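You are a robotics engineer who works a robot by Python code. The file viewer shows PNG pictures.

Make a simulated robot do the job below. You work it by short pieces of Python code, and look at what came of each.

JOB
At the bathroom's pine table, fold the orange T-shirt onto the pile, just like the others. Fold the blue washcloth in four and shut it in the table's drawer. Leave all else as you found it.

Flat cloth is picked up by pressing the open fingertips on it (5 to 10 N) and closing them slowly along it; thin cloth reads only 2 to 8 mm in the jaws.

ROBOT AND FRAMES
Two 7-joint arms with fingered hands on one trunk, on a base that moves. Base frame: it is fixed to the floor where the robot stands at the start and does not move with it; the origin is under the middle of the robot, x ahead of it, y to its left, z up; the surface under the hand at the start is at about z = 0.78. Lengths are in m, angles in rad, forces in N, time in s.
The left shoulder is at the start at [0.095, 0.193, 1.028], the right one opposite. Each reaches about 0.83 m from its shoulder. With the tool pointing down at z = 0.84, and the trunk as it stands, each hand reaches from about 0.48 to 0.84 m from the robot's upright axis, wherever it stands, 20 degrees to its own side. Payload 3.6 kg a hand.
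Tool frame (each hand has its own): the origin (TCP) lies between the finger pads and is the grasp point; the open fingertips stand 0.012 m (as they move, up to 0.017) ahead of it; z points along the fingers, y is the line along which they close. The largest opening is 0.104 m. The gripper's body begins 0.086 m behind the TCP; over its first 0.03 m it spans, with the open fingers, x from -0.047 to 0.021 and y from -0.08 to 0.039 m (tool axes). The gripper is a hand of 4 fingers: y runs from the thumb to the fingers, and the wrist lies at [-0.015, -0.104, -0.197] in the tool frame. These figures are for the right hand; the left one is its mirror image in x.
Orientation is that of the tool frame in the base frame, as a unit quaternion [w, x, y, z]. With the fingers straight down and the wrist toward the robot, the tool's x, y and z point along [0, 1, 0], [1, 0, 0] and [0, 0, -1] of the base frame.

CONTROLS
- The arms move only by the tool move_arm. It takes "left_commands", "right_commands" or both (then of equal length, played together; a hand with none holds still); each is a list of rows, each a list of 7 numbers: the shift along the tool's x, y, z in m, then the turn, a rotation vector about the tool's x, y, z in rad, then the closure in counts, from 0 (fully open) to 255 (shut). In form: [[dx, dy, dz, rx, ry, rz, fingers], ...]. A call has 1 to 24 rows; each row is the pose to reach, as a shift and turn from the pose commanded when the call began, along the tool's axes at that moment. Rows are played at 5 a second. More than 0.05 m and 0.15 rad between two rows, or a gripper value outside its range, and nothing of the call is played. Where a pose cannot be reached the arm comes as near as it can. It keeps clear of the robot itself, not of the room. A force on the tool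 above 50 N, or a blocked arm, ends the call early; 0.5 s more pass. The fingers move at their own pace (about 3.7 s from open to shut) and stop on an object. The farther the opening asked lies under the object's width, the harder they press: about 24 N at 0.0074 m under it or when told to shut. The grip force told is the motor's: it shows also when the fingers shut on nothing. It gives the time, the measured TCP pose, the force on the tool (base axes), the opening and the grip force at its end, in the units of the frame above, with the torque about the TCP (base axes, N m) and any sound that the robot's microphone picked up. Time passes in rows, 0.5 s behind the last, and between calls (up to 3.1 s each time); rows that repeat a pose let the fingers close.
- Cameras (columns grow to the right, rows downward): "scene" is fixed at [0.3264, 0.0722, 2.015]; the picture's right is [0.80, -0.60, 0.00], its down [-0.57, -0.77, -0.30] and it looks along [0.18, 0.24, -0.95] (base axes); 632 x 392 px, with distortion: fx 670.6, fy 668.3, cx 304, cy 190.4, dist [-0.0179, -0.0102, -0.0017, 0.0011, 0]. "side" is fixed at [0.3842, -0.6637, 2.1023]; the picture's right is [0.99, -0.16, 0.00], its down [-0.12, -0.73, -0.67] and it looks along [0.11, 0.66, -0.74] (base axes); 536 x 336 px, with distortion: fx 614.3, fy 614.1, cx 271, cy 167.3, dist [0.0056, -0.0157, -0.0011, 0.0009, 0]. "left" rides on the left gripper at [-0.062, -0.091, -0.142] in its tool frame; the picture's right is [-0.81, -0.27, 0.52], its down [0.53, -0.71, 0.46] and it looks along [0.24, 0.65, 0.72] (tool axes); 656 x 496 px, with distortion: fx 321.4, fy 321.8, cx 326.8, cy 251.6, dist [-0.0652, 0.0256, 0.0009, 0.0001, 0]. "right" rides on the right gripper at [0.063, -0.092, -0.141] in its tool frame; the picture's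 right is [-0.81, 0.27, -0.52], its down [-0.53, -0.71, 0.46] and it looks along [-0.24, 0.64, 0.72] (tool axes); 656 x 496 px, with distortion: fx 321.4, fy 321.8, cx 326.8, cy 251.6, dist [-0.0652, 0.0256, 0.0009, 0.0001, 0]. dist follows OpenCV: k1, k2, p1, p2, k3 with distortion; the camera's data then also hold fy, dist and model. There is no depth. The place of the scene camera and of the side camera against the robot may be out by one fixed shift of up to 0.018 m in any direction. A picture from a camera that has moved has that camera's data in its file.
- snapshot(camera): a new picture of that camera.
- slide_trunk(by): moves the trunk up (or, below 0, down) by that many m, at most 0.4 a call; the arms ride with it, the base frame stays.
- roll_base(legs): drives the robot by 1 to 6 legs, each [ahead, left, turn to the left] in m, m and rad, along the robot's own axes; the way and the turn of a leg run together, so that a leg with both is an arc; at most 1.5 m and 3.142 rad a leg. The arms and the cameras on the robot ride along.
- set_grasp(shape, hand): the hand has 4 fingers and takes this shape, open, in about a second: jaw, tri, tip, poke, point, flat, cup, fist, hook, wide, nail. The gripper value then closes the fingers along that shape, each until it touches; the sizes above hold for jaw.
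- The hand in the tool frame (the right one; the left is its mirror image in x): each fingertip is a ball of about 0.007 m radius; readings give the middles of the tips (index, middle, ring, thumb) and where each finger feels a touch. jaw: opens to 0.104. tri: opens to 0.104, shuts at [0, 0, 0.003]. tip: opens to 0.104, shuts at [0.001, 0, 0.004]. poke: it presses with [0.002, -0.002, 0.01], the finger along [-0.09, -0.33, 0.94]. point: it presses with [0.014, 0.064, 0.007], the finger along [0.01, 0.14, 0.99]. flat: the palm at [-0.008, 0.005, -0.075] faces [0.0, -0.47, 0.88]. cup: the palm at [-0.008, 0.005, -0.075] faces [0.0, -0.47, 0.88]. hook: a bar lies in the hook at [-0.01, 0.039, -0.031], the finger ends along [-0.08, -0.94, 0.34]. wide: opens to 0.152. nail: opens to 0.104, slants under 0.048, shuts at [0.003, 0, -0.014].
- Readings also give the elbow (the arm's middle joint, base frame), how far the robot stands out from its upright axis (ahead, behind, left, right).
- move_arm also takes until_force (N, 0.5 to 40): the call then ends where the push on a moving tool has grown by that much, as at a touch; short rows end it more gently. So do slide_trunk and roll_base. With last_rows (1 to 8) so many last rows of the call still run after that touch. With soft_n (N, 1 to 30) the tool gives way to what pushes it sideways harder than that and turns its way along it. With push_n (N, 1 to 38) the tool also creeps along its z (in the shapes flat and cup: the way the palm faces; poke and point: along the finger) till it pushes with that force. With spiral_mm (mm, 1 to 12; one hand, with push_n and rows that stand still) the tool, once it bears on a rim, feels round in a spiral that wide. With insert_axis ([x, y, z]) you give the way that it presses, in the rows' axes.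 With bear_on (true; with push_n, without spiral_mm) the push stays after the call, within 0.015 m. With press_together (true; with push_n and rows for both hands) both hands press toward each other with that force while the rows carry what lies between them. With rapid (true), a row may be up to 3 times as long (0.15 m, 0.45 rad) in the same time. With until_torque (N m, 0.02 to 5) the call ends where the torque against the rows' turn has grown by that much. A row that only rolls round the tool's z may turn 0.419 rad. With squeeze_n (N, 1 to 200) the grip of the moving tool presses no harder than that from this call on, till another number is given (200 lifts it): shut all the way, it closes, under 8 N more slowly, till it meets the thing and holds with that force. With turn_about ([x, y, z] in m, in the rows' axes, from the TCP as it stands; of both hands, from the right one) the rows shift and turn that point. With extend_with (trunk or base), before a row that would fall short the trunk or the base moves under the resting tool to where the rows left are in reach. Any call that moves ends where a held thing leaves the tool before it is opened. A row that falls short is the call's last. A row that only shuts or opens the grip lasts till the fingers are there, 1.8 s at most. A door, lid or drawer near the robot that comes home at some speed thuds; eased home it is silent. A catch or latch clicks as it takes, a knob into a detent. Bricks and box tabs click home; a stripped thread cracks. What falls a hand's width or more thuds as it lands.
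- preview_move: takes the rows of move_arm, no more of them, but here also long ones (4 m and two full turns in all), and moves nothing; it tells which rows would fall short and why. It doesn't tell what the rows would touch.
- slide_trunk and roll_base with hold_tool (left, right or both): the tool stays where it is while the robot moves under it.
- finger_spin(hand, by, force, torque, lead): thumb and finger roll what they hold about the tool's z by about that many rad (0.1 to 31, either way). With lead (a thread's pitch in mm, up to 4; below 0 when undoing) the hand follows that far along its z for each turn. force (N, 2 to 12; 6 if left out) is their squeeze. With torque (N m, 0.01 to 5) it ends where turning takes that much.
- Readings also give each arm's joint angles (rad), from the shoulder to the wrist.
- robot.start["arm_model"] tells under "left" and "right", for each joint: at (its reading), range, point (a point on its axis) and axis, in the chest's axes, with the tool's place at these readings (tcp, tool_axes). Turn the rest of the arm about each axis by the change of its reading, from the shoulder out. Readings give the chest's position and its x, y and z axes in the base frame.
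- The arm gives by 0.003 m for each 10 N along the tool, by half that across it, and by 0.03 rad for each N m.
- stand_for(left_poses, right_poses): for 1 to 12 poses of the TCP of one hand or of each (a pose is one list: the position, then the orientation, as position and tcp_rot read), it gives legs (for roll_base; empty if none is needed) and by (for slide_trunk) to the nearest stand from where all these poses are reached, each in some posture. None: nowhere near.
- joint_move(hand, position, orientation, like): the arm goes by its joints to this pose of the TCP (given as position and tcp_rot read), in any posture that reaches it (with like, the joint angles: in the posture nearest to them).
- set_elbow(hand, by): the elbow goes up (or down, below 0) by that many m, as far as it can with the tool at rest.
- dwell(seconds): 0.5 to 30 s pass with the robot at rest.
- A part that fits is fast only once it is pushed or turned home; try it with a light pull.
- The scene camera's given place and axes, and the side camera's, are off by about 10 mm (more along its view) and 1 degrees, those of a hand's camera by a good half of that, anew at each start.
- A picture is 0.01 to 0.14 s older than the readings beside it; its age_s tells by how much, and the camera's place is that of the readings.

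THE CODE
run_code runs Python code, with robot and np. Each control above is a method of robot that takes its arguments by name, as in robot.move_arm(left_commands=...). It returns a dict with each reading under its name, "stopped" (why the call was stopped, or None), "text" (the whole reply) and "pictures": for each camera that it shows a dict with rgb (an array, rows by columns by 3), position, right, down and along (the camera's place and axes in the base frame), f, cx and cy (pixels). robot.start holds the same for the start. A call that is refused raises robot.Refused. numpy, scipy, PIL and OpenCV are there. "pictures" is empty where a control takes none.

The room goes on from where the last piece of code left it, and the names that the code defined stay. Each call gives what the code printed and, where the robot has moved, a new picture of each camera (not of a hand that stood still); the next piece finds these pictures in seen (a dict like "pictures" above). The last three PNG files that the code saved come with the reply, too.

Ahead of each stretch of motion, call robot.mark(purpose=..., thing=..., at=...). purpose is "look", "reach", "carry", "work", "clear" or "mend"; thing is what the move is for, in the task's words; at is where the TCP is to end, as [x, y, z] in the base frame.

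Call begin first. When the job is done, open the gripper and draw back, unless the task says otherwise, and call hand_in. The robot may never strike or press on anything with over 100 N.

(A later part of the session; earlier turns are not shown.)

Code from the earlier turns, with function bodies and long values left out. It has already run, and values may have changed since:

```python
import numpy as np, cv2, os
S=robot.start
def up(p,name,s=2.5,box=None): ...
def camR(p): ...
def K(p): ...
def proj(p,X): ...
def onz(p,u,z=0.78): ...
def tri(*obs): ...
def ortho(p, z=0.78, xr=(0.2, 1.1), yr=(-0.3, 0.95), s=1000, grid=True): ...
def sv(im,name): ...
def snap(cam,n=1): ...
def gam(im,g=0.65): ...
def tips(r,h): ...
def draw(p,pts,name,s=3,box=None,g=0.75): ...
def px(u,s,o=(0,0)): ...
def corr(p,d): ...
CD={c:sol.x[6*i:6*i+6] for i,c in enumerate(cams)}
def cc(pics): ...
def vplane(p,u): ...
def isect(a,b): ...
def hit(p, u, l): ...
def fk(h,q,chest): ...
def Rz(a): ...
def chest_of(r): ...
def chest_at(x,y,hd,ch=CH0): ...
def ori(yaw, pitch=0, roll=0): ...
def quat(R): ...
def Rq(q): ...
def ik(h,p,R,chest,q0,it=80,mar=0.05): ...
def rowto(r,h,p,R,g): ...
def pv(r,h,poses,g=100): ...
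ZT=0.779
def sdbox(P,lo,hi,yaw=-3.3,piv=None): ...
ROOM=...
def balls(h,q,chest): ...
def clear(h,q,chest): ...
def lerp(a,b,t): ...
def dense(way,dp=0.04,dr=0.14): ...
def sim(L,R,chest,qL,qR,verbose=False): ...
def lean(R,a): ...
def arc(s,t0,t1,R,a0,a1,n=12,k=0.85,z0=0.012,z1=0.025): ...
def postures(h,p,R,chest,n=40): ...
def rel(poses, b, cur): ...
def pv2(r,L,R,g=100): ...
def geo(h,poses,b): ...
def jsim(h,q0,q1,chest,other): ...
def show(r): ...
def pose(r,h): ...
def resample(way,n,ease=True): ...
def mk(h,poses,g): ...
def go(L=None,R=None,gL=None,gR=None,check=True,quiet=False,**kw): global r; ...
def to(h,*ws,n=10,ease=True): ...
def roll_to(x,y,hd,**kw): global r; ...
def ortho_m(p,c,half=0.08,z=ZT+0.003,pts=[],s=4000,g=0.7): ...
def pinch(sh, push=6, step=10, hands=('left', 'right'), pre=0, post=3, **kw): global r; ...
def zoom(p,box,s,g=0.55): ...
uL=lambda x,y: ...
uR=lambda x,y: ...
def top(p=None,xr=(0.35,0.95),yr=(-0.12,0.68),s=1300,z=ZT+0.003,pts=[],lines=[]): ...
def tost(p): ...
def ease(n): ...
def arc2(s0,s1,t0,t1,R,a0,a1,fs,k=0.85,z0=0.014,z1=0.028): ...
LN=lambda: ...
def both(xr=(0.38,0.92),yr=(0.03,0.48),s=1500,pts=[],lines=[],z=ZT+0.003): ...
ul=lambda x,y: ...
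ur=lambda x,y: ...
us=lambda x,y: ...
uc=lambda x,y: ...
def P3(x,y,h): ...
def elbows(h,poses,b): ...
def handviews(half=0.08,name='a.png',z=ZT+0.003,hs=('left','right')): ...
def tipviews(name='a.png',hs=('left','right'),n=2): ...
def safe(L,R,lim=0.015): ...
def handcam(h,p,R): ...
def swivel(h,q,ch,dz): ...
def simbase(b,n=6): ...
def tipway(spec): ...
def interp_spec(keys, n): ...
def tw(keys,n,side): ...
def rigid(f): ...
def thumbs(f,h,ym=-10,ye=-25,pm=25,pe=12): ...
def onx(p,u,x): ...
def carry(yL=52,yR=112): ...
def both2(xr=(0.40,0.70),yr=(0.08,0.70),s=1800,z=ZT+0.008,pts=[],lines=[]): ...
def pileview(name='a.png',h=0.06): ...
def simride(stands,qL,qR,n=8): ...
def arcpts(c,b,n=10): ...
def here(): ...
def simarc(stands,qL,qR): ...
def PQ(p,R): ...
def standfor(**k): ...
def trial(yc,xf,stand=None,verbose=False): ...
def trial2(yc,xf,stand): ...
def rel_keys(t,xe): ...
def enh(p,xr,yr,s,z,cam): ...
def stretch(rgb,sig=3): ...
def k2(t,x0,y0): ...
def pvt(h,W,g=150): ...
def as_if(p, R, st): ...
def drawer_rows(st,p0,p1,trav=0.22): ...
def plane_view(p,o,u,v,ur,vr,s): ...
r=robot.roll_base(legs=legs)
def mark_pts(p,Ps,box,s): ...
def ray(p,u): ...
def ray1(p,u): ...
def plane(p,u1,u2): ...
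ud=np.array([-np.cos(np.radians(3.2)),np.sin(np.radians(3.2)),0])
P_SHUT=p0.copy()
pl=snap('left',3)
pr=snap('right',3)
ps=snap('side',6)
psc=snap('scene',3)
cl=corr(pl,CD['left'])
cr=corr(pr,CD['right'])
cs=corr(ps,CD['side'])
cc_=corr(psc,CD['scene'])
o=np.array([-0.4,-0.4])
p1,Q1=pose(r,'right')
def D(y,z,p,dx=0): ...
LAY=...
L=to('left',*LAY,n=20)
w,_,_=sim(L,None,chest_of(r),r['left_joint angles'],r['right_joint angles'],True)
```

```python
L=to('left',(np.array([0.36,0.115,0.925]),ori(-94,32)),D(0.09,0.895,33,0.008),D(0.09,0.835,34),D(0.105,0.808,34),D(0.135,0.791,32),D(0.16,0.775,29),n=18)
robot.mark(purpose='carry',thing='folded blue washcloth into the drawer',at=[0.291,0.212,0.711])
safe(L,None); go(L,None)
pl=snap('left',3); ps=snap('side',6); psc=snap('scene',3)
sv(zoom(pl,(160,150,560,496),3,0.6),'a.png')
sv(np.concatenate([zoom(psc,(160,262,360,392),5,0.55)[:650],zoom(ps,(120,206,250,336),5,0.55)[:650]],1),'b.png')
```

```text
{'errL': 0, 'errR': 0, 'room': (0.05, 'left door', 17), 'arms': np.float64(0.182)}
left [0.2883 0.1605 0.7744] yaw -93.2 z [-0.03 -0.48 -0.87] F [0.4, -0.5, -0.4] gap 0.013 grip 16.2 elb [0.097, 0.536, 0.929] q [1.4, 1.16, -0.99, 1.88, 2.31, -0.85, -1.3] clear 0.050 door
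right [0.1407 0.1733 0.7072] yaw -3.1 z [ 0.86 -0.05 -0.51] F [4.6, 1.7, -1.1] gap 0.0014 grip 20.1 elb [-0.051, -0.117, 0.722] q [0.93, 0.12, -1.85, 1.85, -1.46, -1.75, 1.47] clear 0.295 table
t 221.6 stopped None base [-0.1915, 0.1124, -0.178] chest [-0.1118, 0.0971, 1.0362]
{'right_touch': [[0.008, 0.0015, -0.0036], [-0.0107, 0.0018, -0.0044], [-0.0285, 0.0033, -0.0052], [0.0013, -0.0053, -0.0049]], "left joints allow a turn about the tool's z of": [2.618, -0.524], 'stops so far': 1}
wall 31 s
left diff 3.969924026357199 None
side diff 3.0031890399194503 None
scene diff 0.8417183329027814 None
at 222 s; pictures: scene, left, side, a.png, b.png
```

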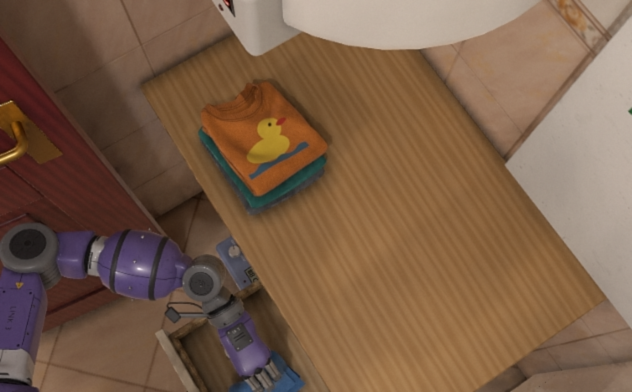

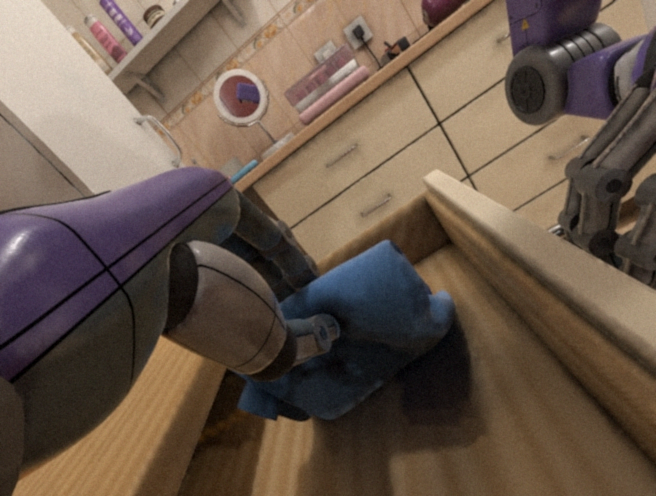

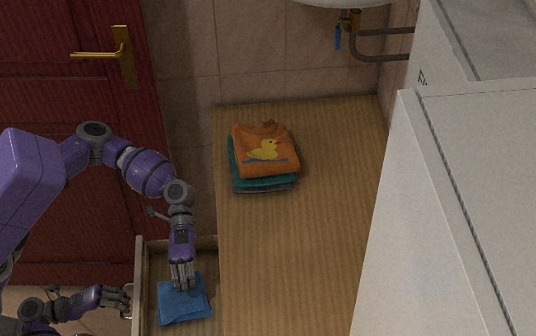

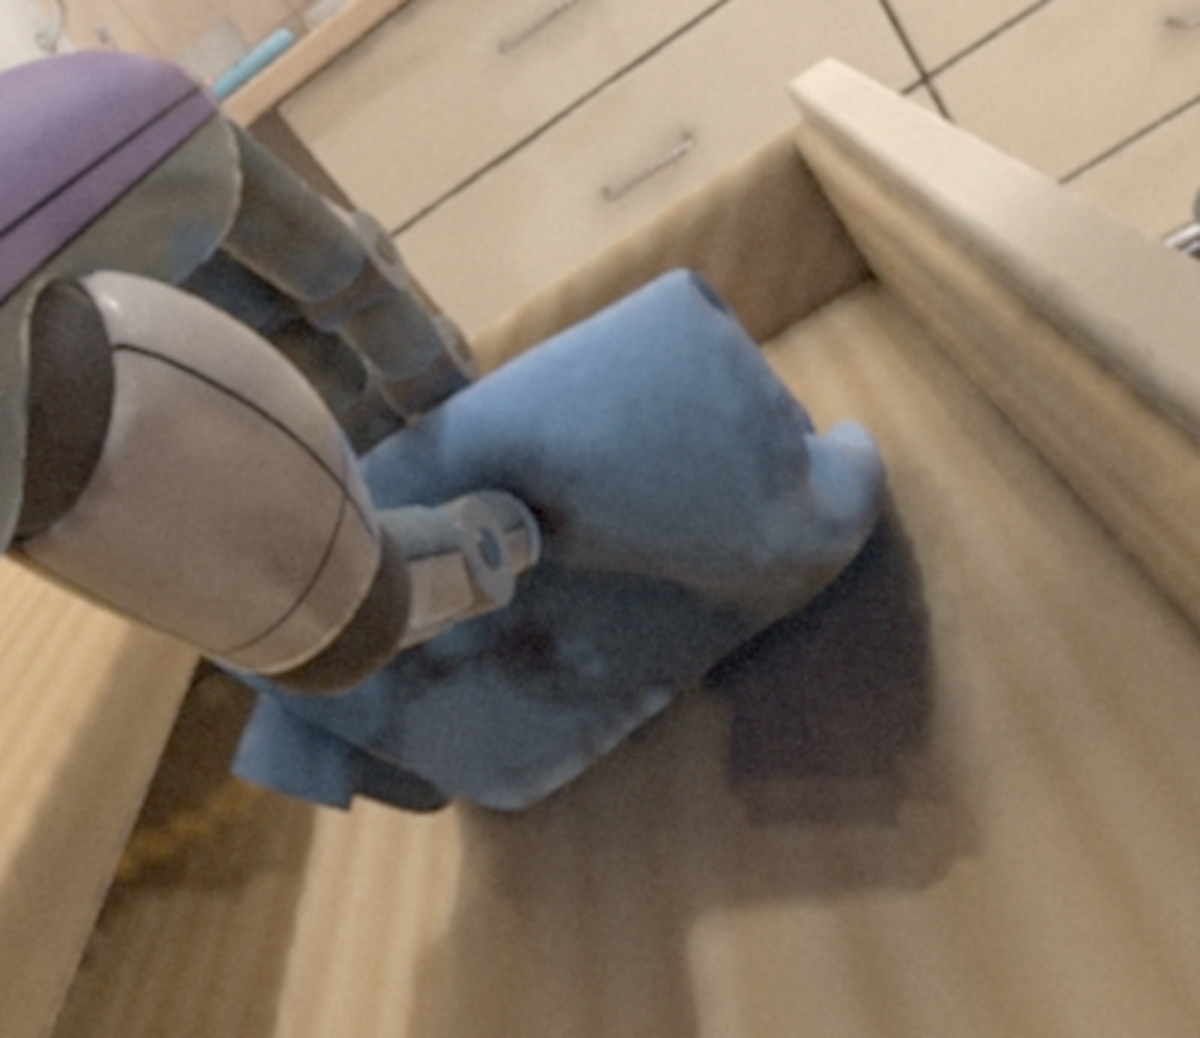

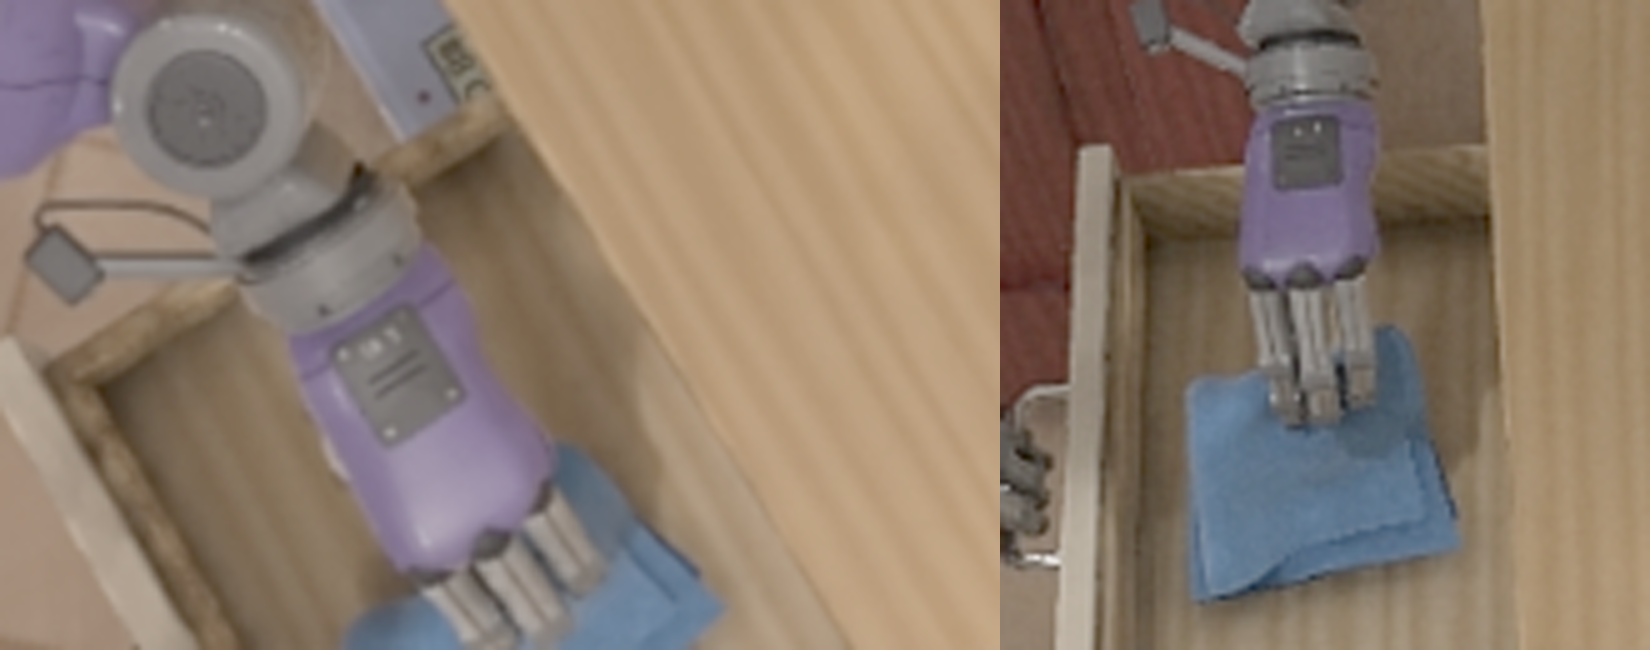

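```python
L=to('left',D(0.183,0.75,23),D(0.198,0.725,17),D(0.202,0.7115,14),n=7)
go(L,None)
if abs(r['left_force'][2])<8:
    f=np.array(r['left_position'])+Rq(r['left_tcp_rot'])@[0,0.0135,0.003]; print(f)
    h0=f[2]-ZT
    L,gL=tw([(0,f[0],f[1],h0,-93.2,14,0,240),(1,f[0],f[1],h0,-93.2,14,0,215),(5,f[0],f[1]-0.004,h0+0.003,-93.2,10,0,150),(6,f[0],f[1]-0.004,h0+0.006,-93.2,9,0,140),(7,f[0],f[1]-0.003,h0+0.018,-93.2,9,0,135),(11,f[0],f[1]+0.002,h0+0.105,-93.2,9,0,135)],11,1)
    gL=[int(round(g)) for g in gL]
    safe(L,None)
    robot.mark(purpose='clear',thing='folded blue washcloth: let go in the drawer',at=[float(v) for v in L[-1][0]])
    go(L,None,gL)
pl=snap('left',4); ps=snap('side',8); psc=snap('scene',3)
sv(zoom(pl,(160,150,560,496),3,0.6),'a.png')
sv(np.concatenate([zoom(psc,(160,262,360,392),5,0.55)[:650],zoom(ps,(120,206,250,336),5,0.55)[:650]],1),'b.png')
```

```text
left [0.2901 0.2016 0.7123] yaw -93.1 z [-0.01 -0.24 -0.97] F [-0.3, -0.1, 1.4] gap 0.0124 grip 16.4 elb [0.098, 0.536, 0.931] q [1.44, 1.16, -1.09, 1.85, 2.04, -0.9, -1.17] clear 0.049 door
right [0.1406 0.1733 0.7072] yaw -3.1 z [ 0.86 -0.05 -0.51] F [4.7, 1.1, -1.3] gap 0.0014 grip 19.9 elb [-0.051, -0.117, 0.722] q [0.93, 0.12, -1.85, 1.85, -1.46, -1.75, 1.47] clear 0.296 table
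t 223.4 stopped None base [-0.1915, 0.1124, -0.178] chest [-0.1119, 0.0971, 1.0362]
{'right_touch': [[0.0073, 0.0023, -0.0038], [-0.0107, 0.0024, -0.0042], [-0.0274, 0.0029, -0.0054], [0.0018, -0.0057, -0.0053]], "left joints allow a turn about the tool's z of": [2.618, -0.524], 'stops so far': 1}
wall 15 s
[0.2893 0.1878 0.7127]
{'errL': 0, 'errR': 0, 'room': (0.038, 'left door', 10), 'arms': np.float64(0.19)}
left [0.2908 0.221  0.8157] yaw -93.2 z [-0.01 -0.16 -0.99] F [0.0, 0.2, -0.2] gap 0.0482 grip 0.0 elb [0.098, 0.547, 0.973] q [1.66, 1.24, -1.01, 1.96, 2.04, -1.11, -0.92] clear 0.038 door
right [0.1406 0.1733 0.7072] yaw -3.1 z [ 0.86 -0.05 -0.51] F [4.4, 1.1, -1.1] gap 0.0014 grip 19.8 elb [-0.052, -0.117, 0.722] q [0.93, 0.12, -1.85, 1.84, -1.46, -1.75, 1.47] clear 0.296 table
t 226.0 stopped None base [-0.1915, 0.1124, -0.178] chest [-0.112, 0.0973, 1.0369]
{'right_touch': [[0.0071, 0.0025, -0.0042], [-0.0107, 0.0018, -0.0037], [-0.0278, 0.0028, -0.0056], [0.0014, -0.0047, -0.005]], "left joints allow a turn about the tool's z of": [2.618, -3.142], 'stops so far': 1}
wall 13 s
left diff 3.09560938729347 None
side diff 2.990345889599621 None
scene diff 0.839227858865065 None
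at 226 s; pictures: scene, left, side, a.png, b.png
```

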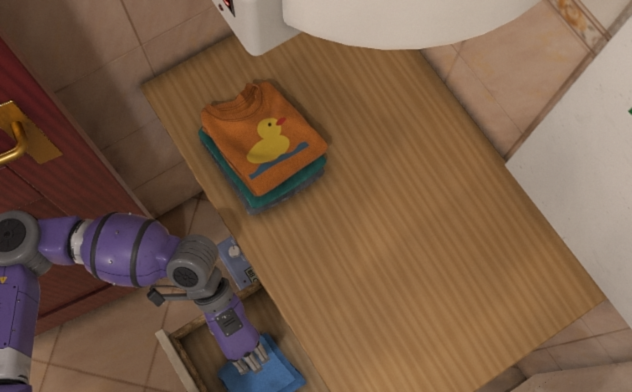

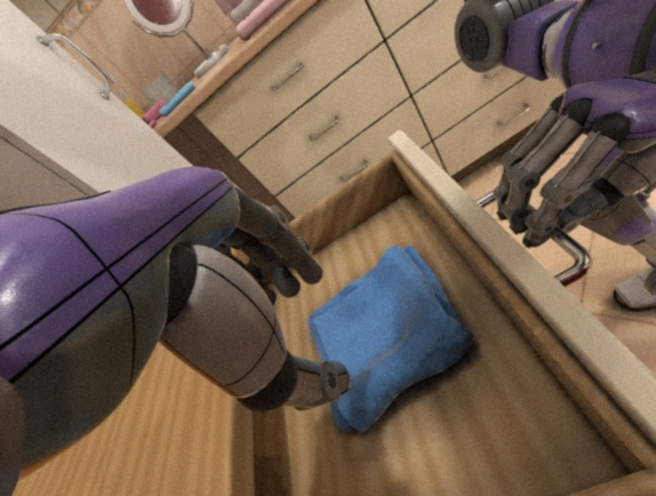

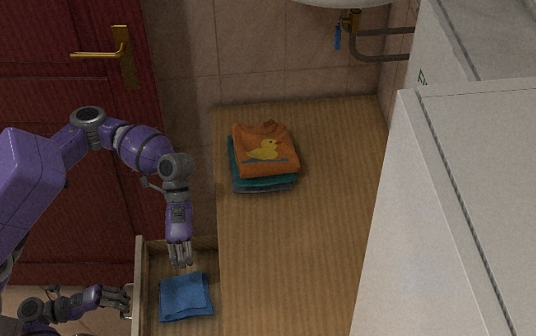

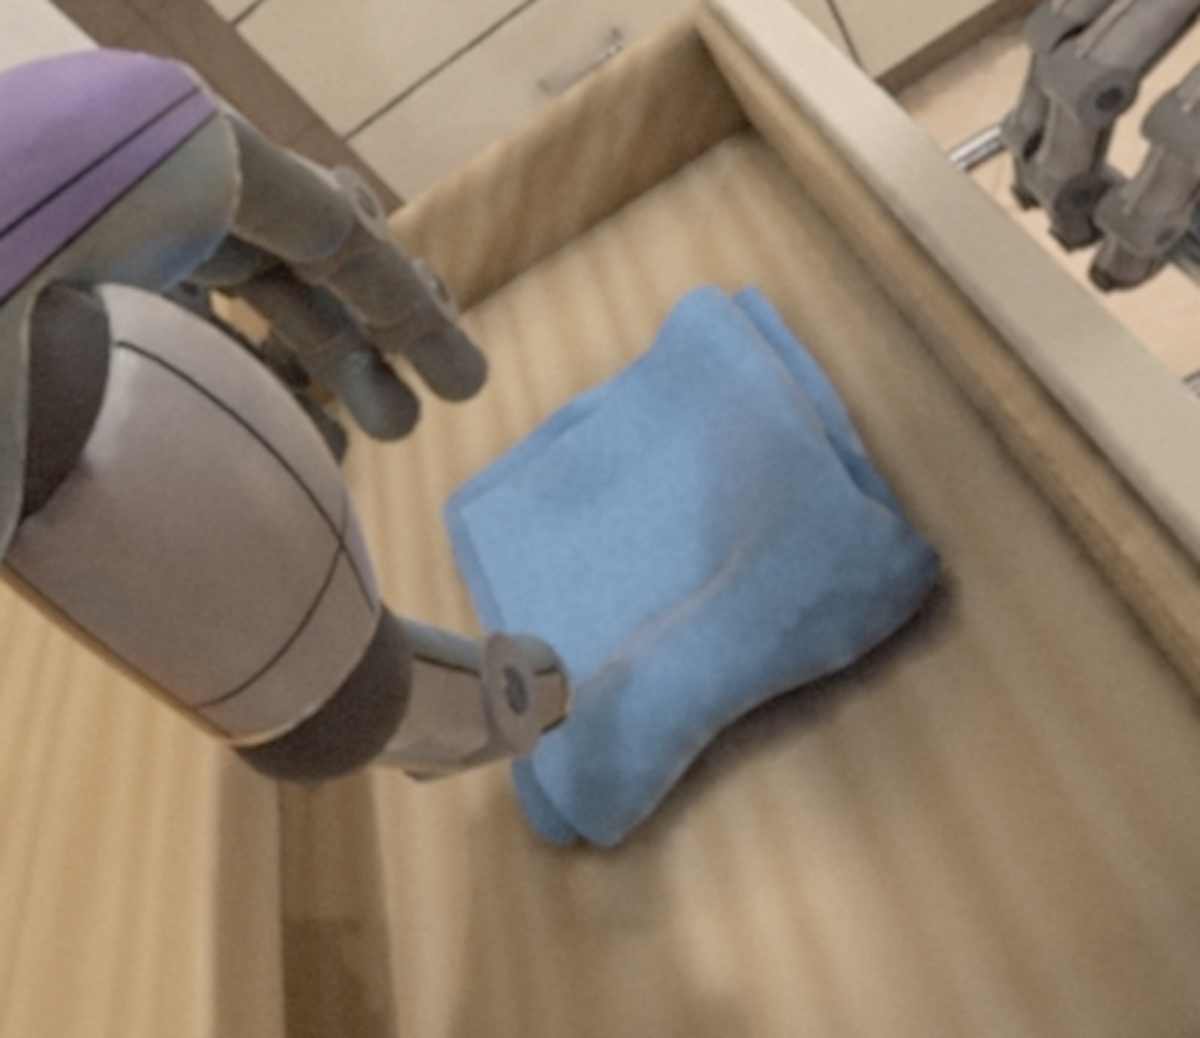

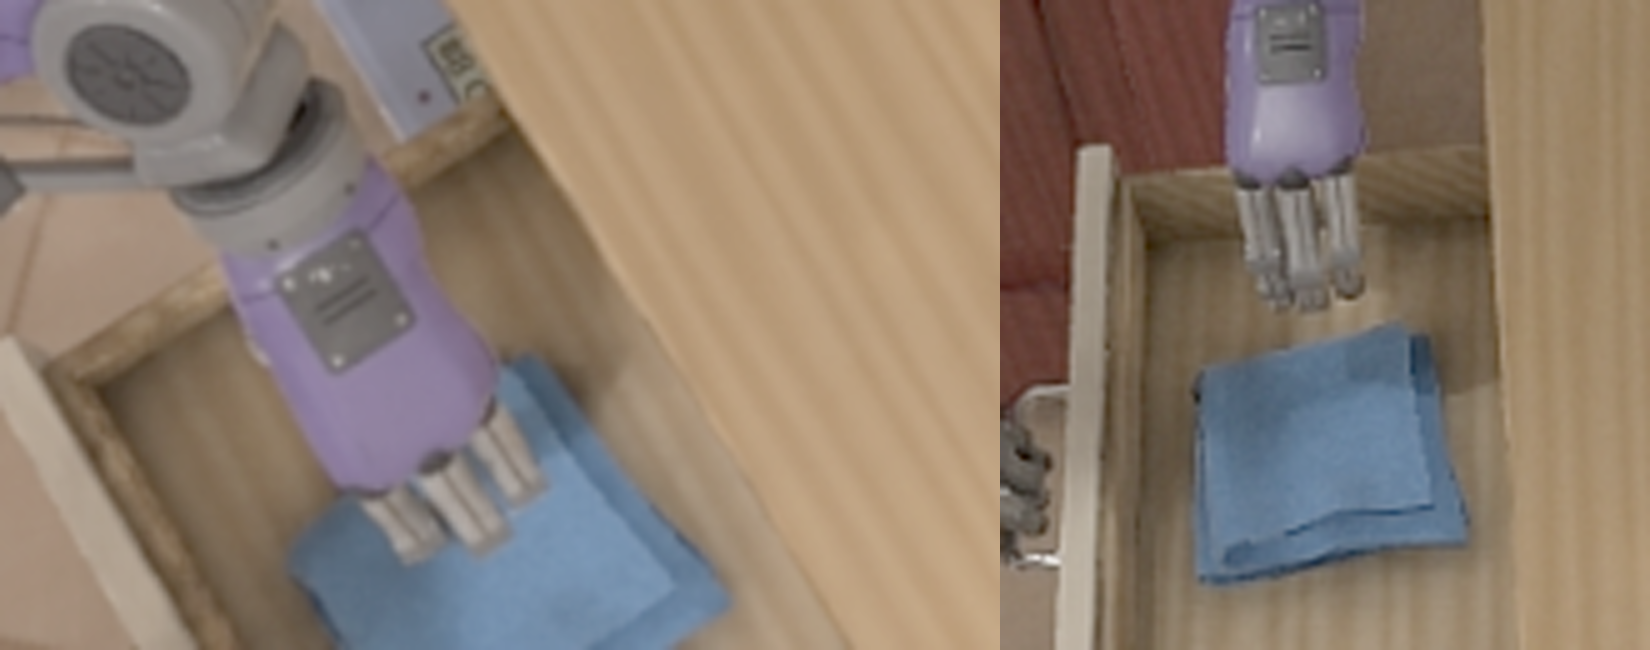

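```python
cl=corr(pl,CD['left']); cs=corr(ps,CD['side']); cc_=corr(psc,CD['scene'])
def sd(u,v): return (120+(u-1000)/5-0.4,206+v/5-0.4)
def lc(u,v): return (160+u/3-0.33,150+v/3-0.33)
print('2nd layer far corner',tri((cs,sd(1467,542)),(cl,lc(445,503)),(cc_,(160+732/5-0.4,262+603/5-0.4)))[0].round(3))
print('top layer far corner',tri((cs,sd(1432,507)),(cl,lc(460,513)),(cc_,(160+675/5-0.4,262+580/5-0.4)))[0].round(3))
print('spine far',tri((cs,sd(1402,325)),(cl,lc(605,842)))[0].round(3))
print('bottom near corner',tri((cs,sd(1198,580)),(cl,lc(752,288)))[0].round(3))
sv(np.concatenate([ortho_m(cl,[0.295,0.165,0],0.1,0.70,s=3500),ortho_m(cs,[0.295,0.165,0],0.1,0.70,s=3500)],1),'a.png')
p2,Q2=pose(r,'right'); op=(p2-P_SHUT)@ud; print(op)
L=to('left',(np.array([0.31,0.215,0.87]),ori(-88,10)),(np.array([0.385,0.225,0.915]),ori(-65,12)),n=8); L+=[L[-1]]*5
R=[(p2-ud*(op-0.015)*f,Q2) for f in ease(13)]
tb=ROOM.pop('table'); w=sim(L,R,chest_of(r),r['left_joint angles'],r['right_joint angles'])[0]; ROOM['table']=tb; print(w)
```

```text
2nd layer far corner [0.357 0.106 0.698]
top layer far corner [0.344 0.124 0.709]
spine far [0.336 0.235 0.703]
bottom near corner [0.224 0.105 0.702]
0.23015620287293176
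{'errL': 0, 'errR': 0, 'room': (np.float64(0.038), 'left door', 0), 'arms': np.float64(0.204)}
at 226 s; pictures: a.png
```

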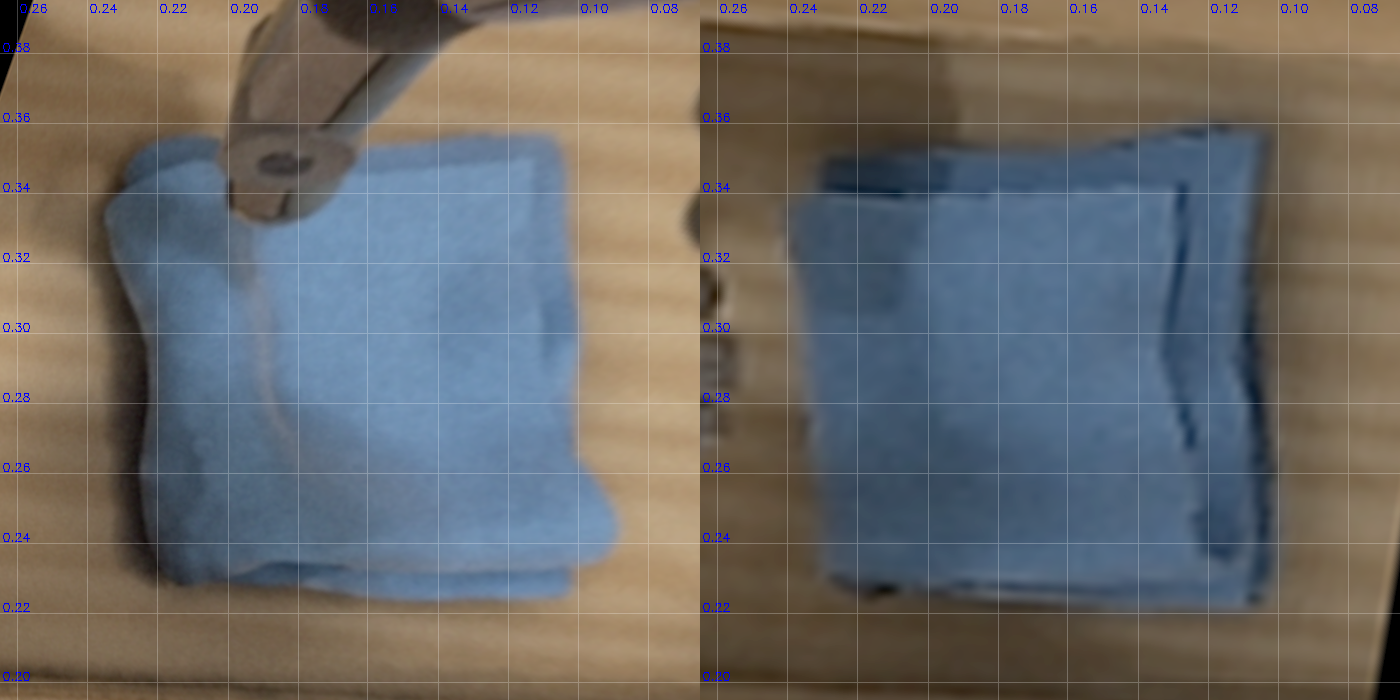

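```python
robot.mark(purpose='work',thing="the table's drawer: push it shut",at=[float(v) for v in P_SHUT])
go(L,R,135,None,soft_n=8)
p3,Q3=pose(r,'right'); op=(p3-P_SHUT)@ud; print('open',op)
go(None,[(p3-ud*(op+0.006)*f,Q3) for f in(0.3,0.55,0.75,0.9,1.0)],until_force=9)
print('open',(np.array(r['right_position'])-P_SHUT)@ud); print(r['text'][-700:])
```

```text
left [0.3853 0.224  0.9146] yaw -65.3 z [ 0.08 -0.18 -0.98] F [-0.1, -0.7, 0.1] gap 0.0482 grip 0.1 elb [0.127, 0.531, 0.992] q [1.87, 1.16, -0.94, 1.82, 1.81, -1.11, -0.37] clear 0.049 door
right [0.352  0.1619 0.7061] yaw -3.3 z [ 0.86 -0.05 -0.5 ] F [-3.3, 1.8, -3.6] gap 0.0008 grip 20.3 elb [0.031, -0.111, 0.757] q [1.18, 0.05, -1.5, 1.51, -1.17, -1.34, 1.66] clear 0.084 table
t 229.0 stopped None base [-0.1915, 0.1124, -0.178] chest [-0.1122, 0.0973, 1.0369]
{'right_touch': [None, None, [-0.0284, -0.0004, -0.0099], [0.0012, -0.0056, -0.0058]], "left joints allow a turn about the tool's z of": [2.618, -3.142], "right joints allow a turn about the tool's z of": [1.222, -2.967], 'stops so far': 1}
wall 6 s
open 0.018449460167938907
left [0.3853 0.224  0.9146] yaw -65.3 z [ 0.08 -0.18 -0.98] F [0.0, -0.6, -0.1] gap 0.0482 grip 0.1 elb [0.127, 0.531, 0.992] q [1.87, 1.16, -0.94, 1.82, 1.81, -1.11, -0.37] clear 0.049 door
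right [0.3763 0.1603 0.706 ] yaw -3.3 z [ 0.86 -0.05 -0.5 ] F [-3.2, 2.4, -3.6] gap 0.0008 grip 20.9 elb [0.041, -0.106, 0.763] q [1.21, 0.03, -1.47, 1.44, -1.15, -1.29, 1.69] clear 0.060 table
t 230.5 stopped None base [-0.1915, 0.1124, -0.178] chest [-0.1122, 0.0973, 1.0369]
{'right_touch': [None, None, [-0.0285, 0.0008, -0.0105], [0.0011, -0.005, -0.0063]], "right joints allow a turn about the tool's z of": [1.571, -2.618], 'stops so far': 1}
wall 2 s
open -0.005901964809672338
8
right_grip_force: 20.9
right_shape: jaw
right_fingertips: [[0.0068, 0.0009, 0.0015], [-0.0115, 0.001, 0.0006], [-0.0271, -0.0015, -0.0011], [-0.0014, -0.0061, 0.0014]]
right_touch: [-, -, [-0.0285, 0.0008, -0.0105], [0.0011, -0.005, -0.0063]]
right_joint angles: [1.206, 0.03, -1.468, 1.442, -1.147, -1.292, 1.689]
right_elbow: [0.041, -0.106, 0.763]
right joints allow a turn about the tool's z of: [1.571, -2.618]
trunk travel left (down, up): [-0.252, 0.284]
robot x, y, heading: [-0.1915, 0.1124, -0.178]
stands out: [0.61, 0.29, 0.54, 0.26]
chest position: [-0.1122, 0.0973, 1.0369]
chest axes: [[0.7902, -0.1394, -0.5968], [0.1736, 0.9848, -0.0002], [0.5878, -0.1035, 0.8024]]
stops so far: 1
at 230 s; pictures: scene, right, left, side
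```

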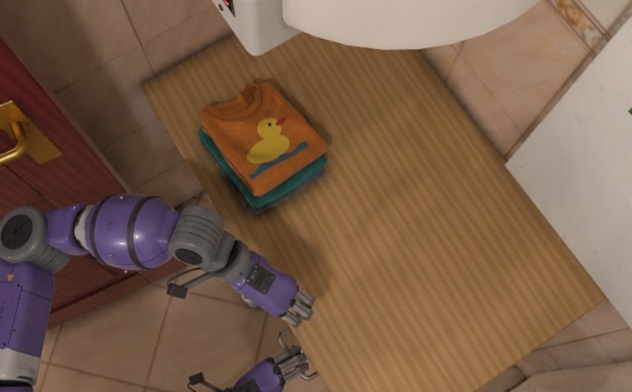

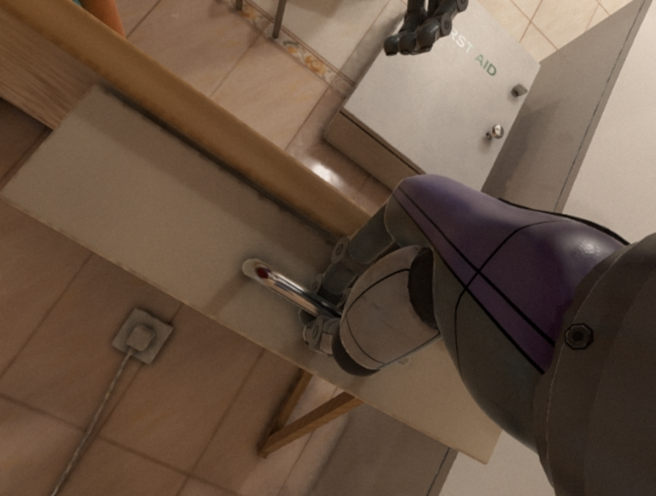

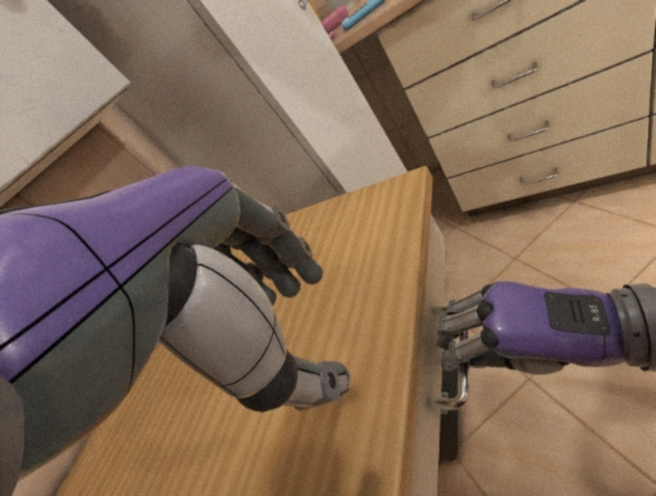

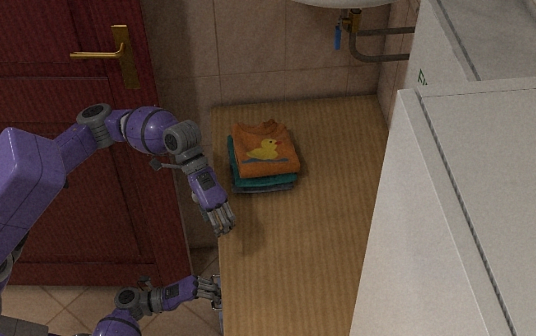

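```python
p3,Q3=pose(r,'right')
go(None,[(p3-ud*s,Q3) for s in(0.003,0.006,0.009,0.012)],until_force=6)
print('open',(np.array(r['right_position'])-P_SHUT)@ud)
psc=snap('scene',6); s0=S['pictures']['scene']
sv(np.concatenate([zoom(s0,(260,310,340,392),9,0.6),zoom(psc,(260,310,340,392),9,0.6)],1),'a.png')
```

```text
left [0.3855 0.2239 0.9144] yaw -65.3 z [ 0.08 -0.18 -0.98] F [-0.3, -0.4, 0.1] gap 0.0482 grip 0.0 elb [0.127, 0.531, 0.992] q [1.87, 1.16, -0.94, 1.82, 1.81, -1.11, -0.37] clear 0.049 door
right [0.3787 0.1603 0.7042] yaw -3.3 z [ 0.86 -0.05 -0.5 ] F [0.9, 1.3, -5.5] gap 0.0005 grip 20.0 elb [0.041, -0.104, 0.763] q [1.2, 0.03, -1.46, 1.43, -1.15, -1.28, 1.7] clear 0.058 table
t 231.6 stopped stopped in row 3 (right hand): the force on the tool changed by as much as was asked; the commanded pose now lies on the row's line, as far along as the tool got base [-0.1914, 0.1124, -0.178] chest [-0.112, 0.0973, 1.0369]
{"right joints allow a turn about the tool's z of": [1.571, -2.618], 'stops so far': 1, 'stopped in row 3 (right hand)': "the force on the tool changed by as much as was asked; the commanded pose now lies on the row's line, as far along as the tool got"}
wall 2 s
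open -0.00829822264370905
scene diff 0.8388134525962284 None
at 232 s; pictures: scene, side, a.png
```

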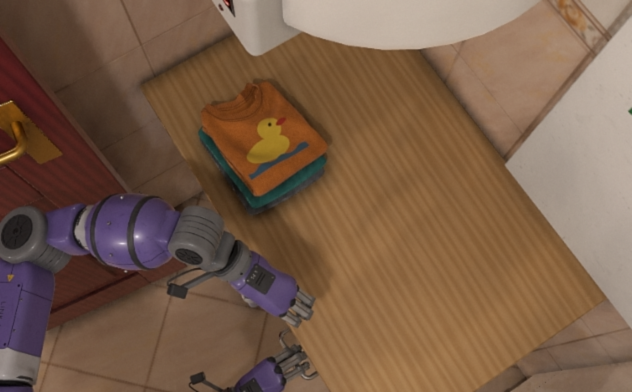

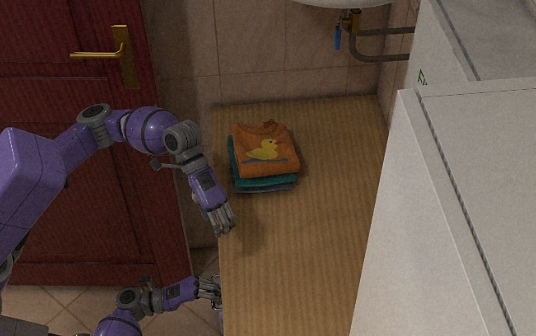

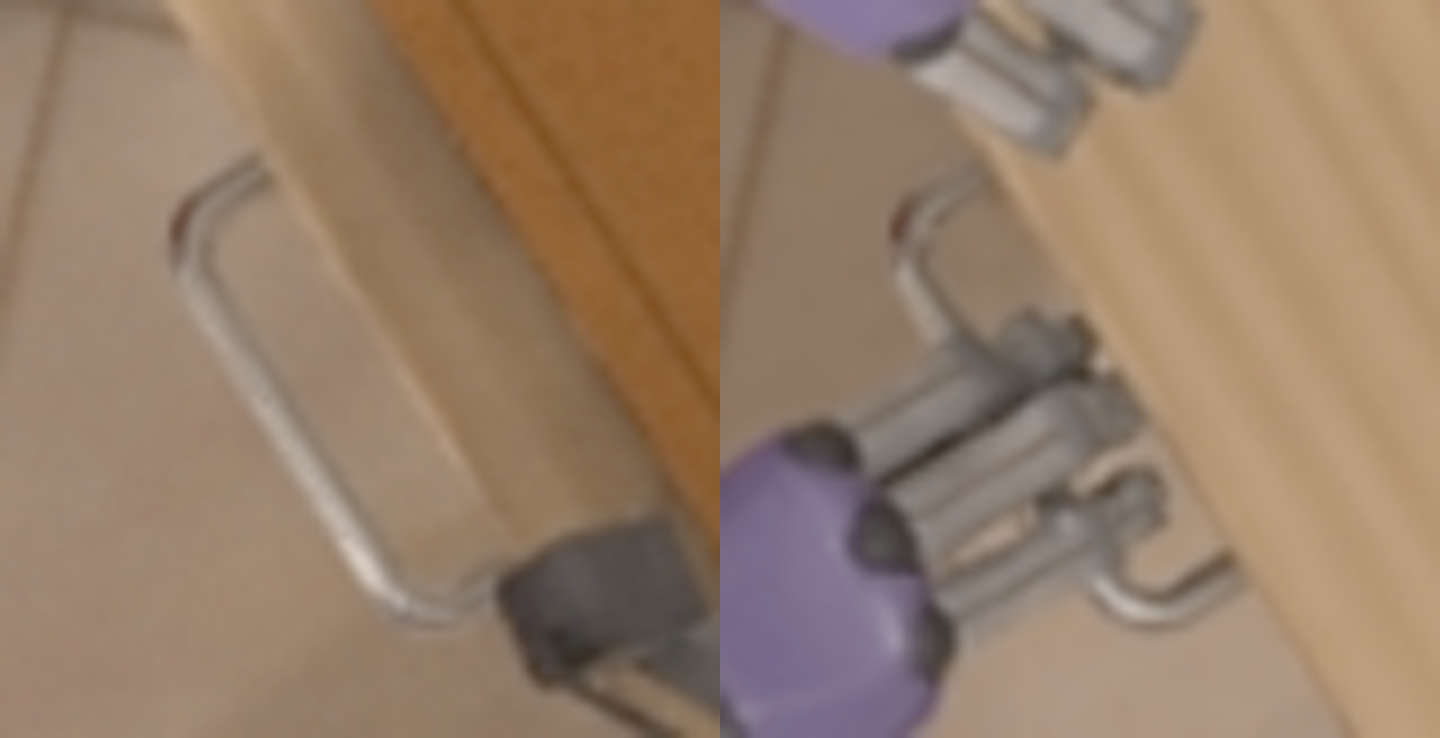

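```python
p4,Q4=pose(r,'right'); zt=Q4[:,2]
R=[(p4-zt*s+np.array([0,0,dz]),Q4) for s,dz in[(0,0.001),(0,0.001),(0.002,0.001),(0.006,0.001),(0.013,0.001),(0.026,0.001),(0.045,0.001)]]
R+=resample([R[-1],(np.array([0.285,0.11,0.775]),ori(0,48)),(np.array([0.255,0.03,0.82]),ori(5,35))],8,True)
gR=[232,212,198,188,185,185,180,168,154,140,126,112,98,84,70]
L=[pose(r,'left')]*5+to('left',(np.array([0.345,0.235,0.94]),ori(-50,14)),n=10)
gL=[135]*5+[int(v) for v in np.linspace(128,70,10)]
tb=ROOM.pop('table'); w=sim(L,R,chest_of(r),r['left_joint angles'],r['right_joint angles'])[0]; ROOM['table']=tb; print(w)
assert w['room'][0]>0.02 and w['arms']>0.03
robot.mark(purpose='clear',thing="the table's drawer: let go of the handle",at=[0.255,0.03,0.82])
go(L,R,gL,gR)
psc=snap('scene',6); ps=snap('side',8)
sv(np.concatenate([zoom(s0,(260,310,340,392),9,0.6),zoom(psc,(260,310,340,392),9,0.6)],1),'a.png')
sv(np.concatenate([zoom(s0,(170,60,350,230),4.2,0.7),zoom(psc,(170,60,350,230),4.2,0.7)],1),'b.png')
sv(np.concatenate([zoom(S['pictures']['side'],(200,100,330,220),6,0.7),zoom(ps,(200,100,330,220),6,0.7)],1),'c.png')
```

```text
{'errL': 0, 'errR': np.float64(0.021), 'room': (np.float64(0.026), 'left door', 14), 'arms': np.float64(0.192)}
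NOT RUN right hand would fall short: row 15 (row 15: joint 4 at its end (1 is at the shoulder); short by 0.011 m and 0.017 rad; the last pose is in reach with the trunk moved by 0.05 m; with extend_with the robot looks for a place from which the rows are in reach)
left fingertips at the last pose, as now bent (base frame): [[0.36, 0.207, 0.944], [0.374, 0.217, 0.944], [0.386, 0.229, 0.947], [0.325, 0.258, 0.93]]
right fingertips at the last pose, as now bent (base frame): [[0.256, 0.038, 0.821], [0.258, 0.02, 0.821], [0.255, 0.003, 0.822], [0.251, 0.03, 0.818]]
Traceback (most recent call last):
  File "code136", line 10, in <module>
    go(L,R,gL,gR)
    ~~^^^^^^^^^^^
  File "code16", line 24, in go
    if 'fall short' in t: print('NOT RUN',t[:900]); raise RuntimeError('falls short')
                                                    ^^^^^^^^^^^^^^^^^^^^^^^^^^^^^^^^^
RuntimeError: falls short
at 232 s; pictures: scene, side
```

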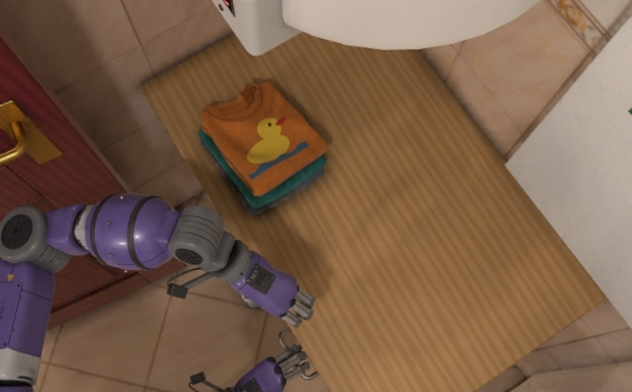

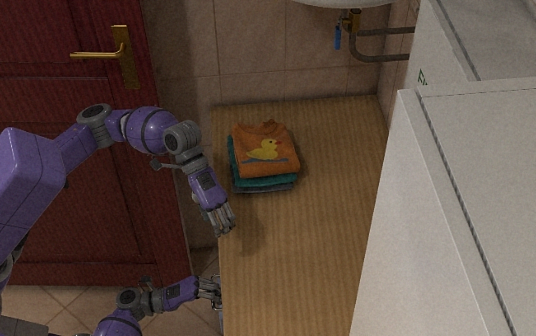

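```python
R=[(p4-zt*s+np.array([0,0,dz]),Q4) for s,dz in[(0,0.001),(0,0.001),(0.002,0.001),(0.006,0.001),(0.013,0.001),(0.026,0.001),(0.045,0.001)]]
R+=resample([R[-1],(np.array([0.25,0.15,0.765]),ori(-3,54))],7,True)
gR=[232,212,198,188,185,185,180,168,154,140,126,112,98,84]
L=[pose(r,'left')]*6+to('left',(np.array([0.368,0.212,0.945]),ori(-57,13)),n=8)
gL=[135]*6+[int(v) for v in np.linspace(128,84,8)]
tb=ROOM.pop('table'); w=sim(L,R,chest_of(r),r['left_joint angles'],r['right_joint angles'])[0]; ROOM['table']=tb; print(w)
assert w['room'][0]>0.025 and w['arms']>0.03
robot.mark(purpose='clear',thing="the table's drawer: let go of the handle",at=[0.25,0.15,0.765])
go(L,R,gL,gR)
psc=snap('scene',6); ps=snap('side',8)
sv(np.concatenate([zoom(s0,(260,310,340,392),9,0.6),zoom(psc,(260,310,340,392),9,0.6)],1),'a.png')
sv(np.concatenate([zoom(s0,(170,60,350,230),4.2,0.7),zoom(psc,(170,60,350,230),4.2,0.7)],1),'b.png')
sv(np.concatenate([zoom(S['pictures']['side'],(200,100,330,220),6,0.7),zoom(ps,(200,100,330,220),6,0.7)],1),'c.png')
```

```text
{'errL': 0, 'errR': 0, 'room': (np.float64(0.043), 'left door', 13), 'arms': np.float64(0.164)}
left [0.3677 0.212  0.945 ] yaw -57.2 z [ 0.12 -0.18 -0.98] F [0.0, 0.0, 0.0] gap 0.0694 grip 0.0 elb [0.119, 0.538, 1.004] q [1.93, 1.2, -0.93, 1.97, 1.68, -1.1, -0.07] clear 0.044 door
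right [0.2498 0.1496 0.7666] yaw -2.7 z [ 0.81 -0.04 -0.59] F [1.3, 0.6, 0.3] gap 0.0674 grip 0.0 elb [-0.008, -0.135, 0.739] q [1.05, 0.15, -1.53, 2.03, -1.14, -1.53, 1.27] clear 0.183 table
t 235.2 stopped None base [-0.1915, 0.1124, -0.178] chest [-0.1124, 0.0972, 1.0369]
{"left joints allow a turn about the tool's z of": [2.967, -3.142], "right joints allow a turn about the tool's z of": [1.396, -3.665], 'stops so far': 1}
wall 6 s
scene diff 0.84351050546801 None
side diff 2.999359600805496 None
at 235 s; pictures: scene, right, left, side, a.png, b.png, c.png
```

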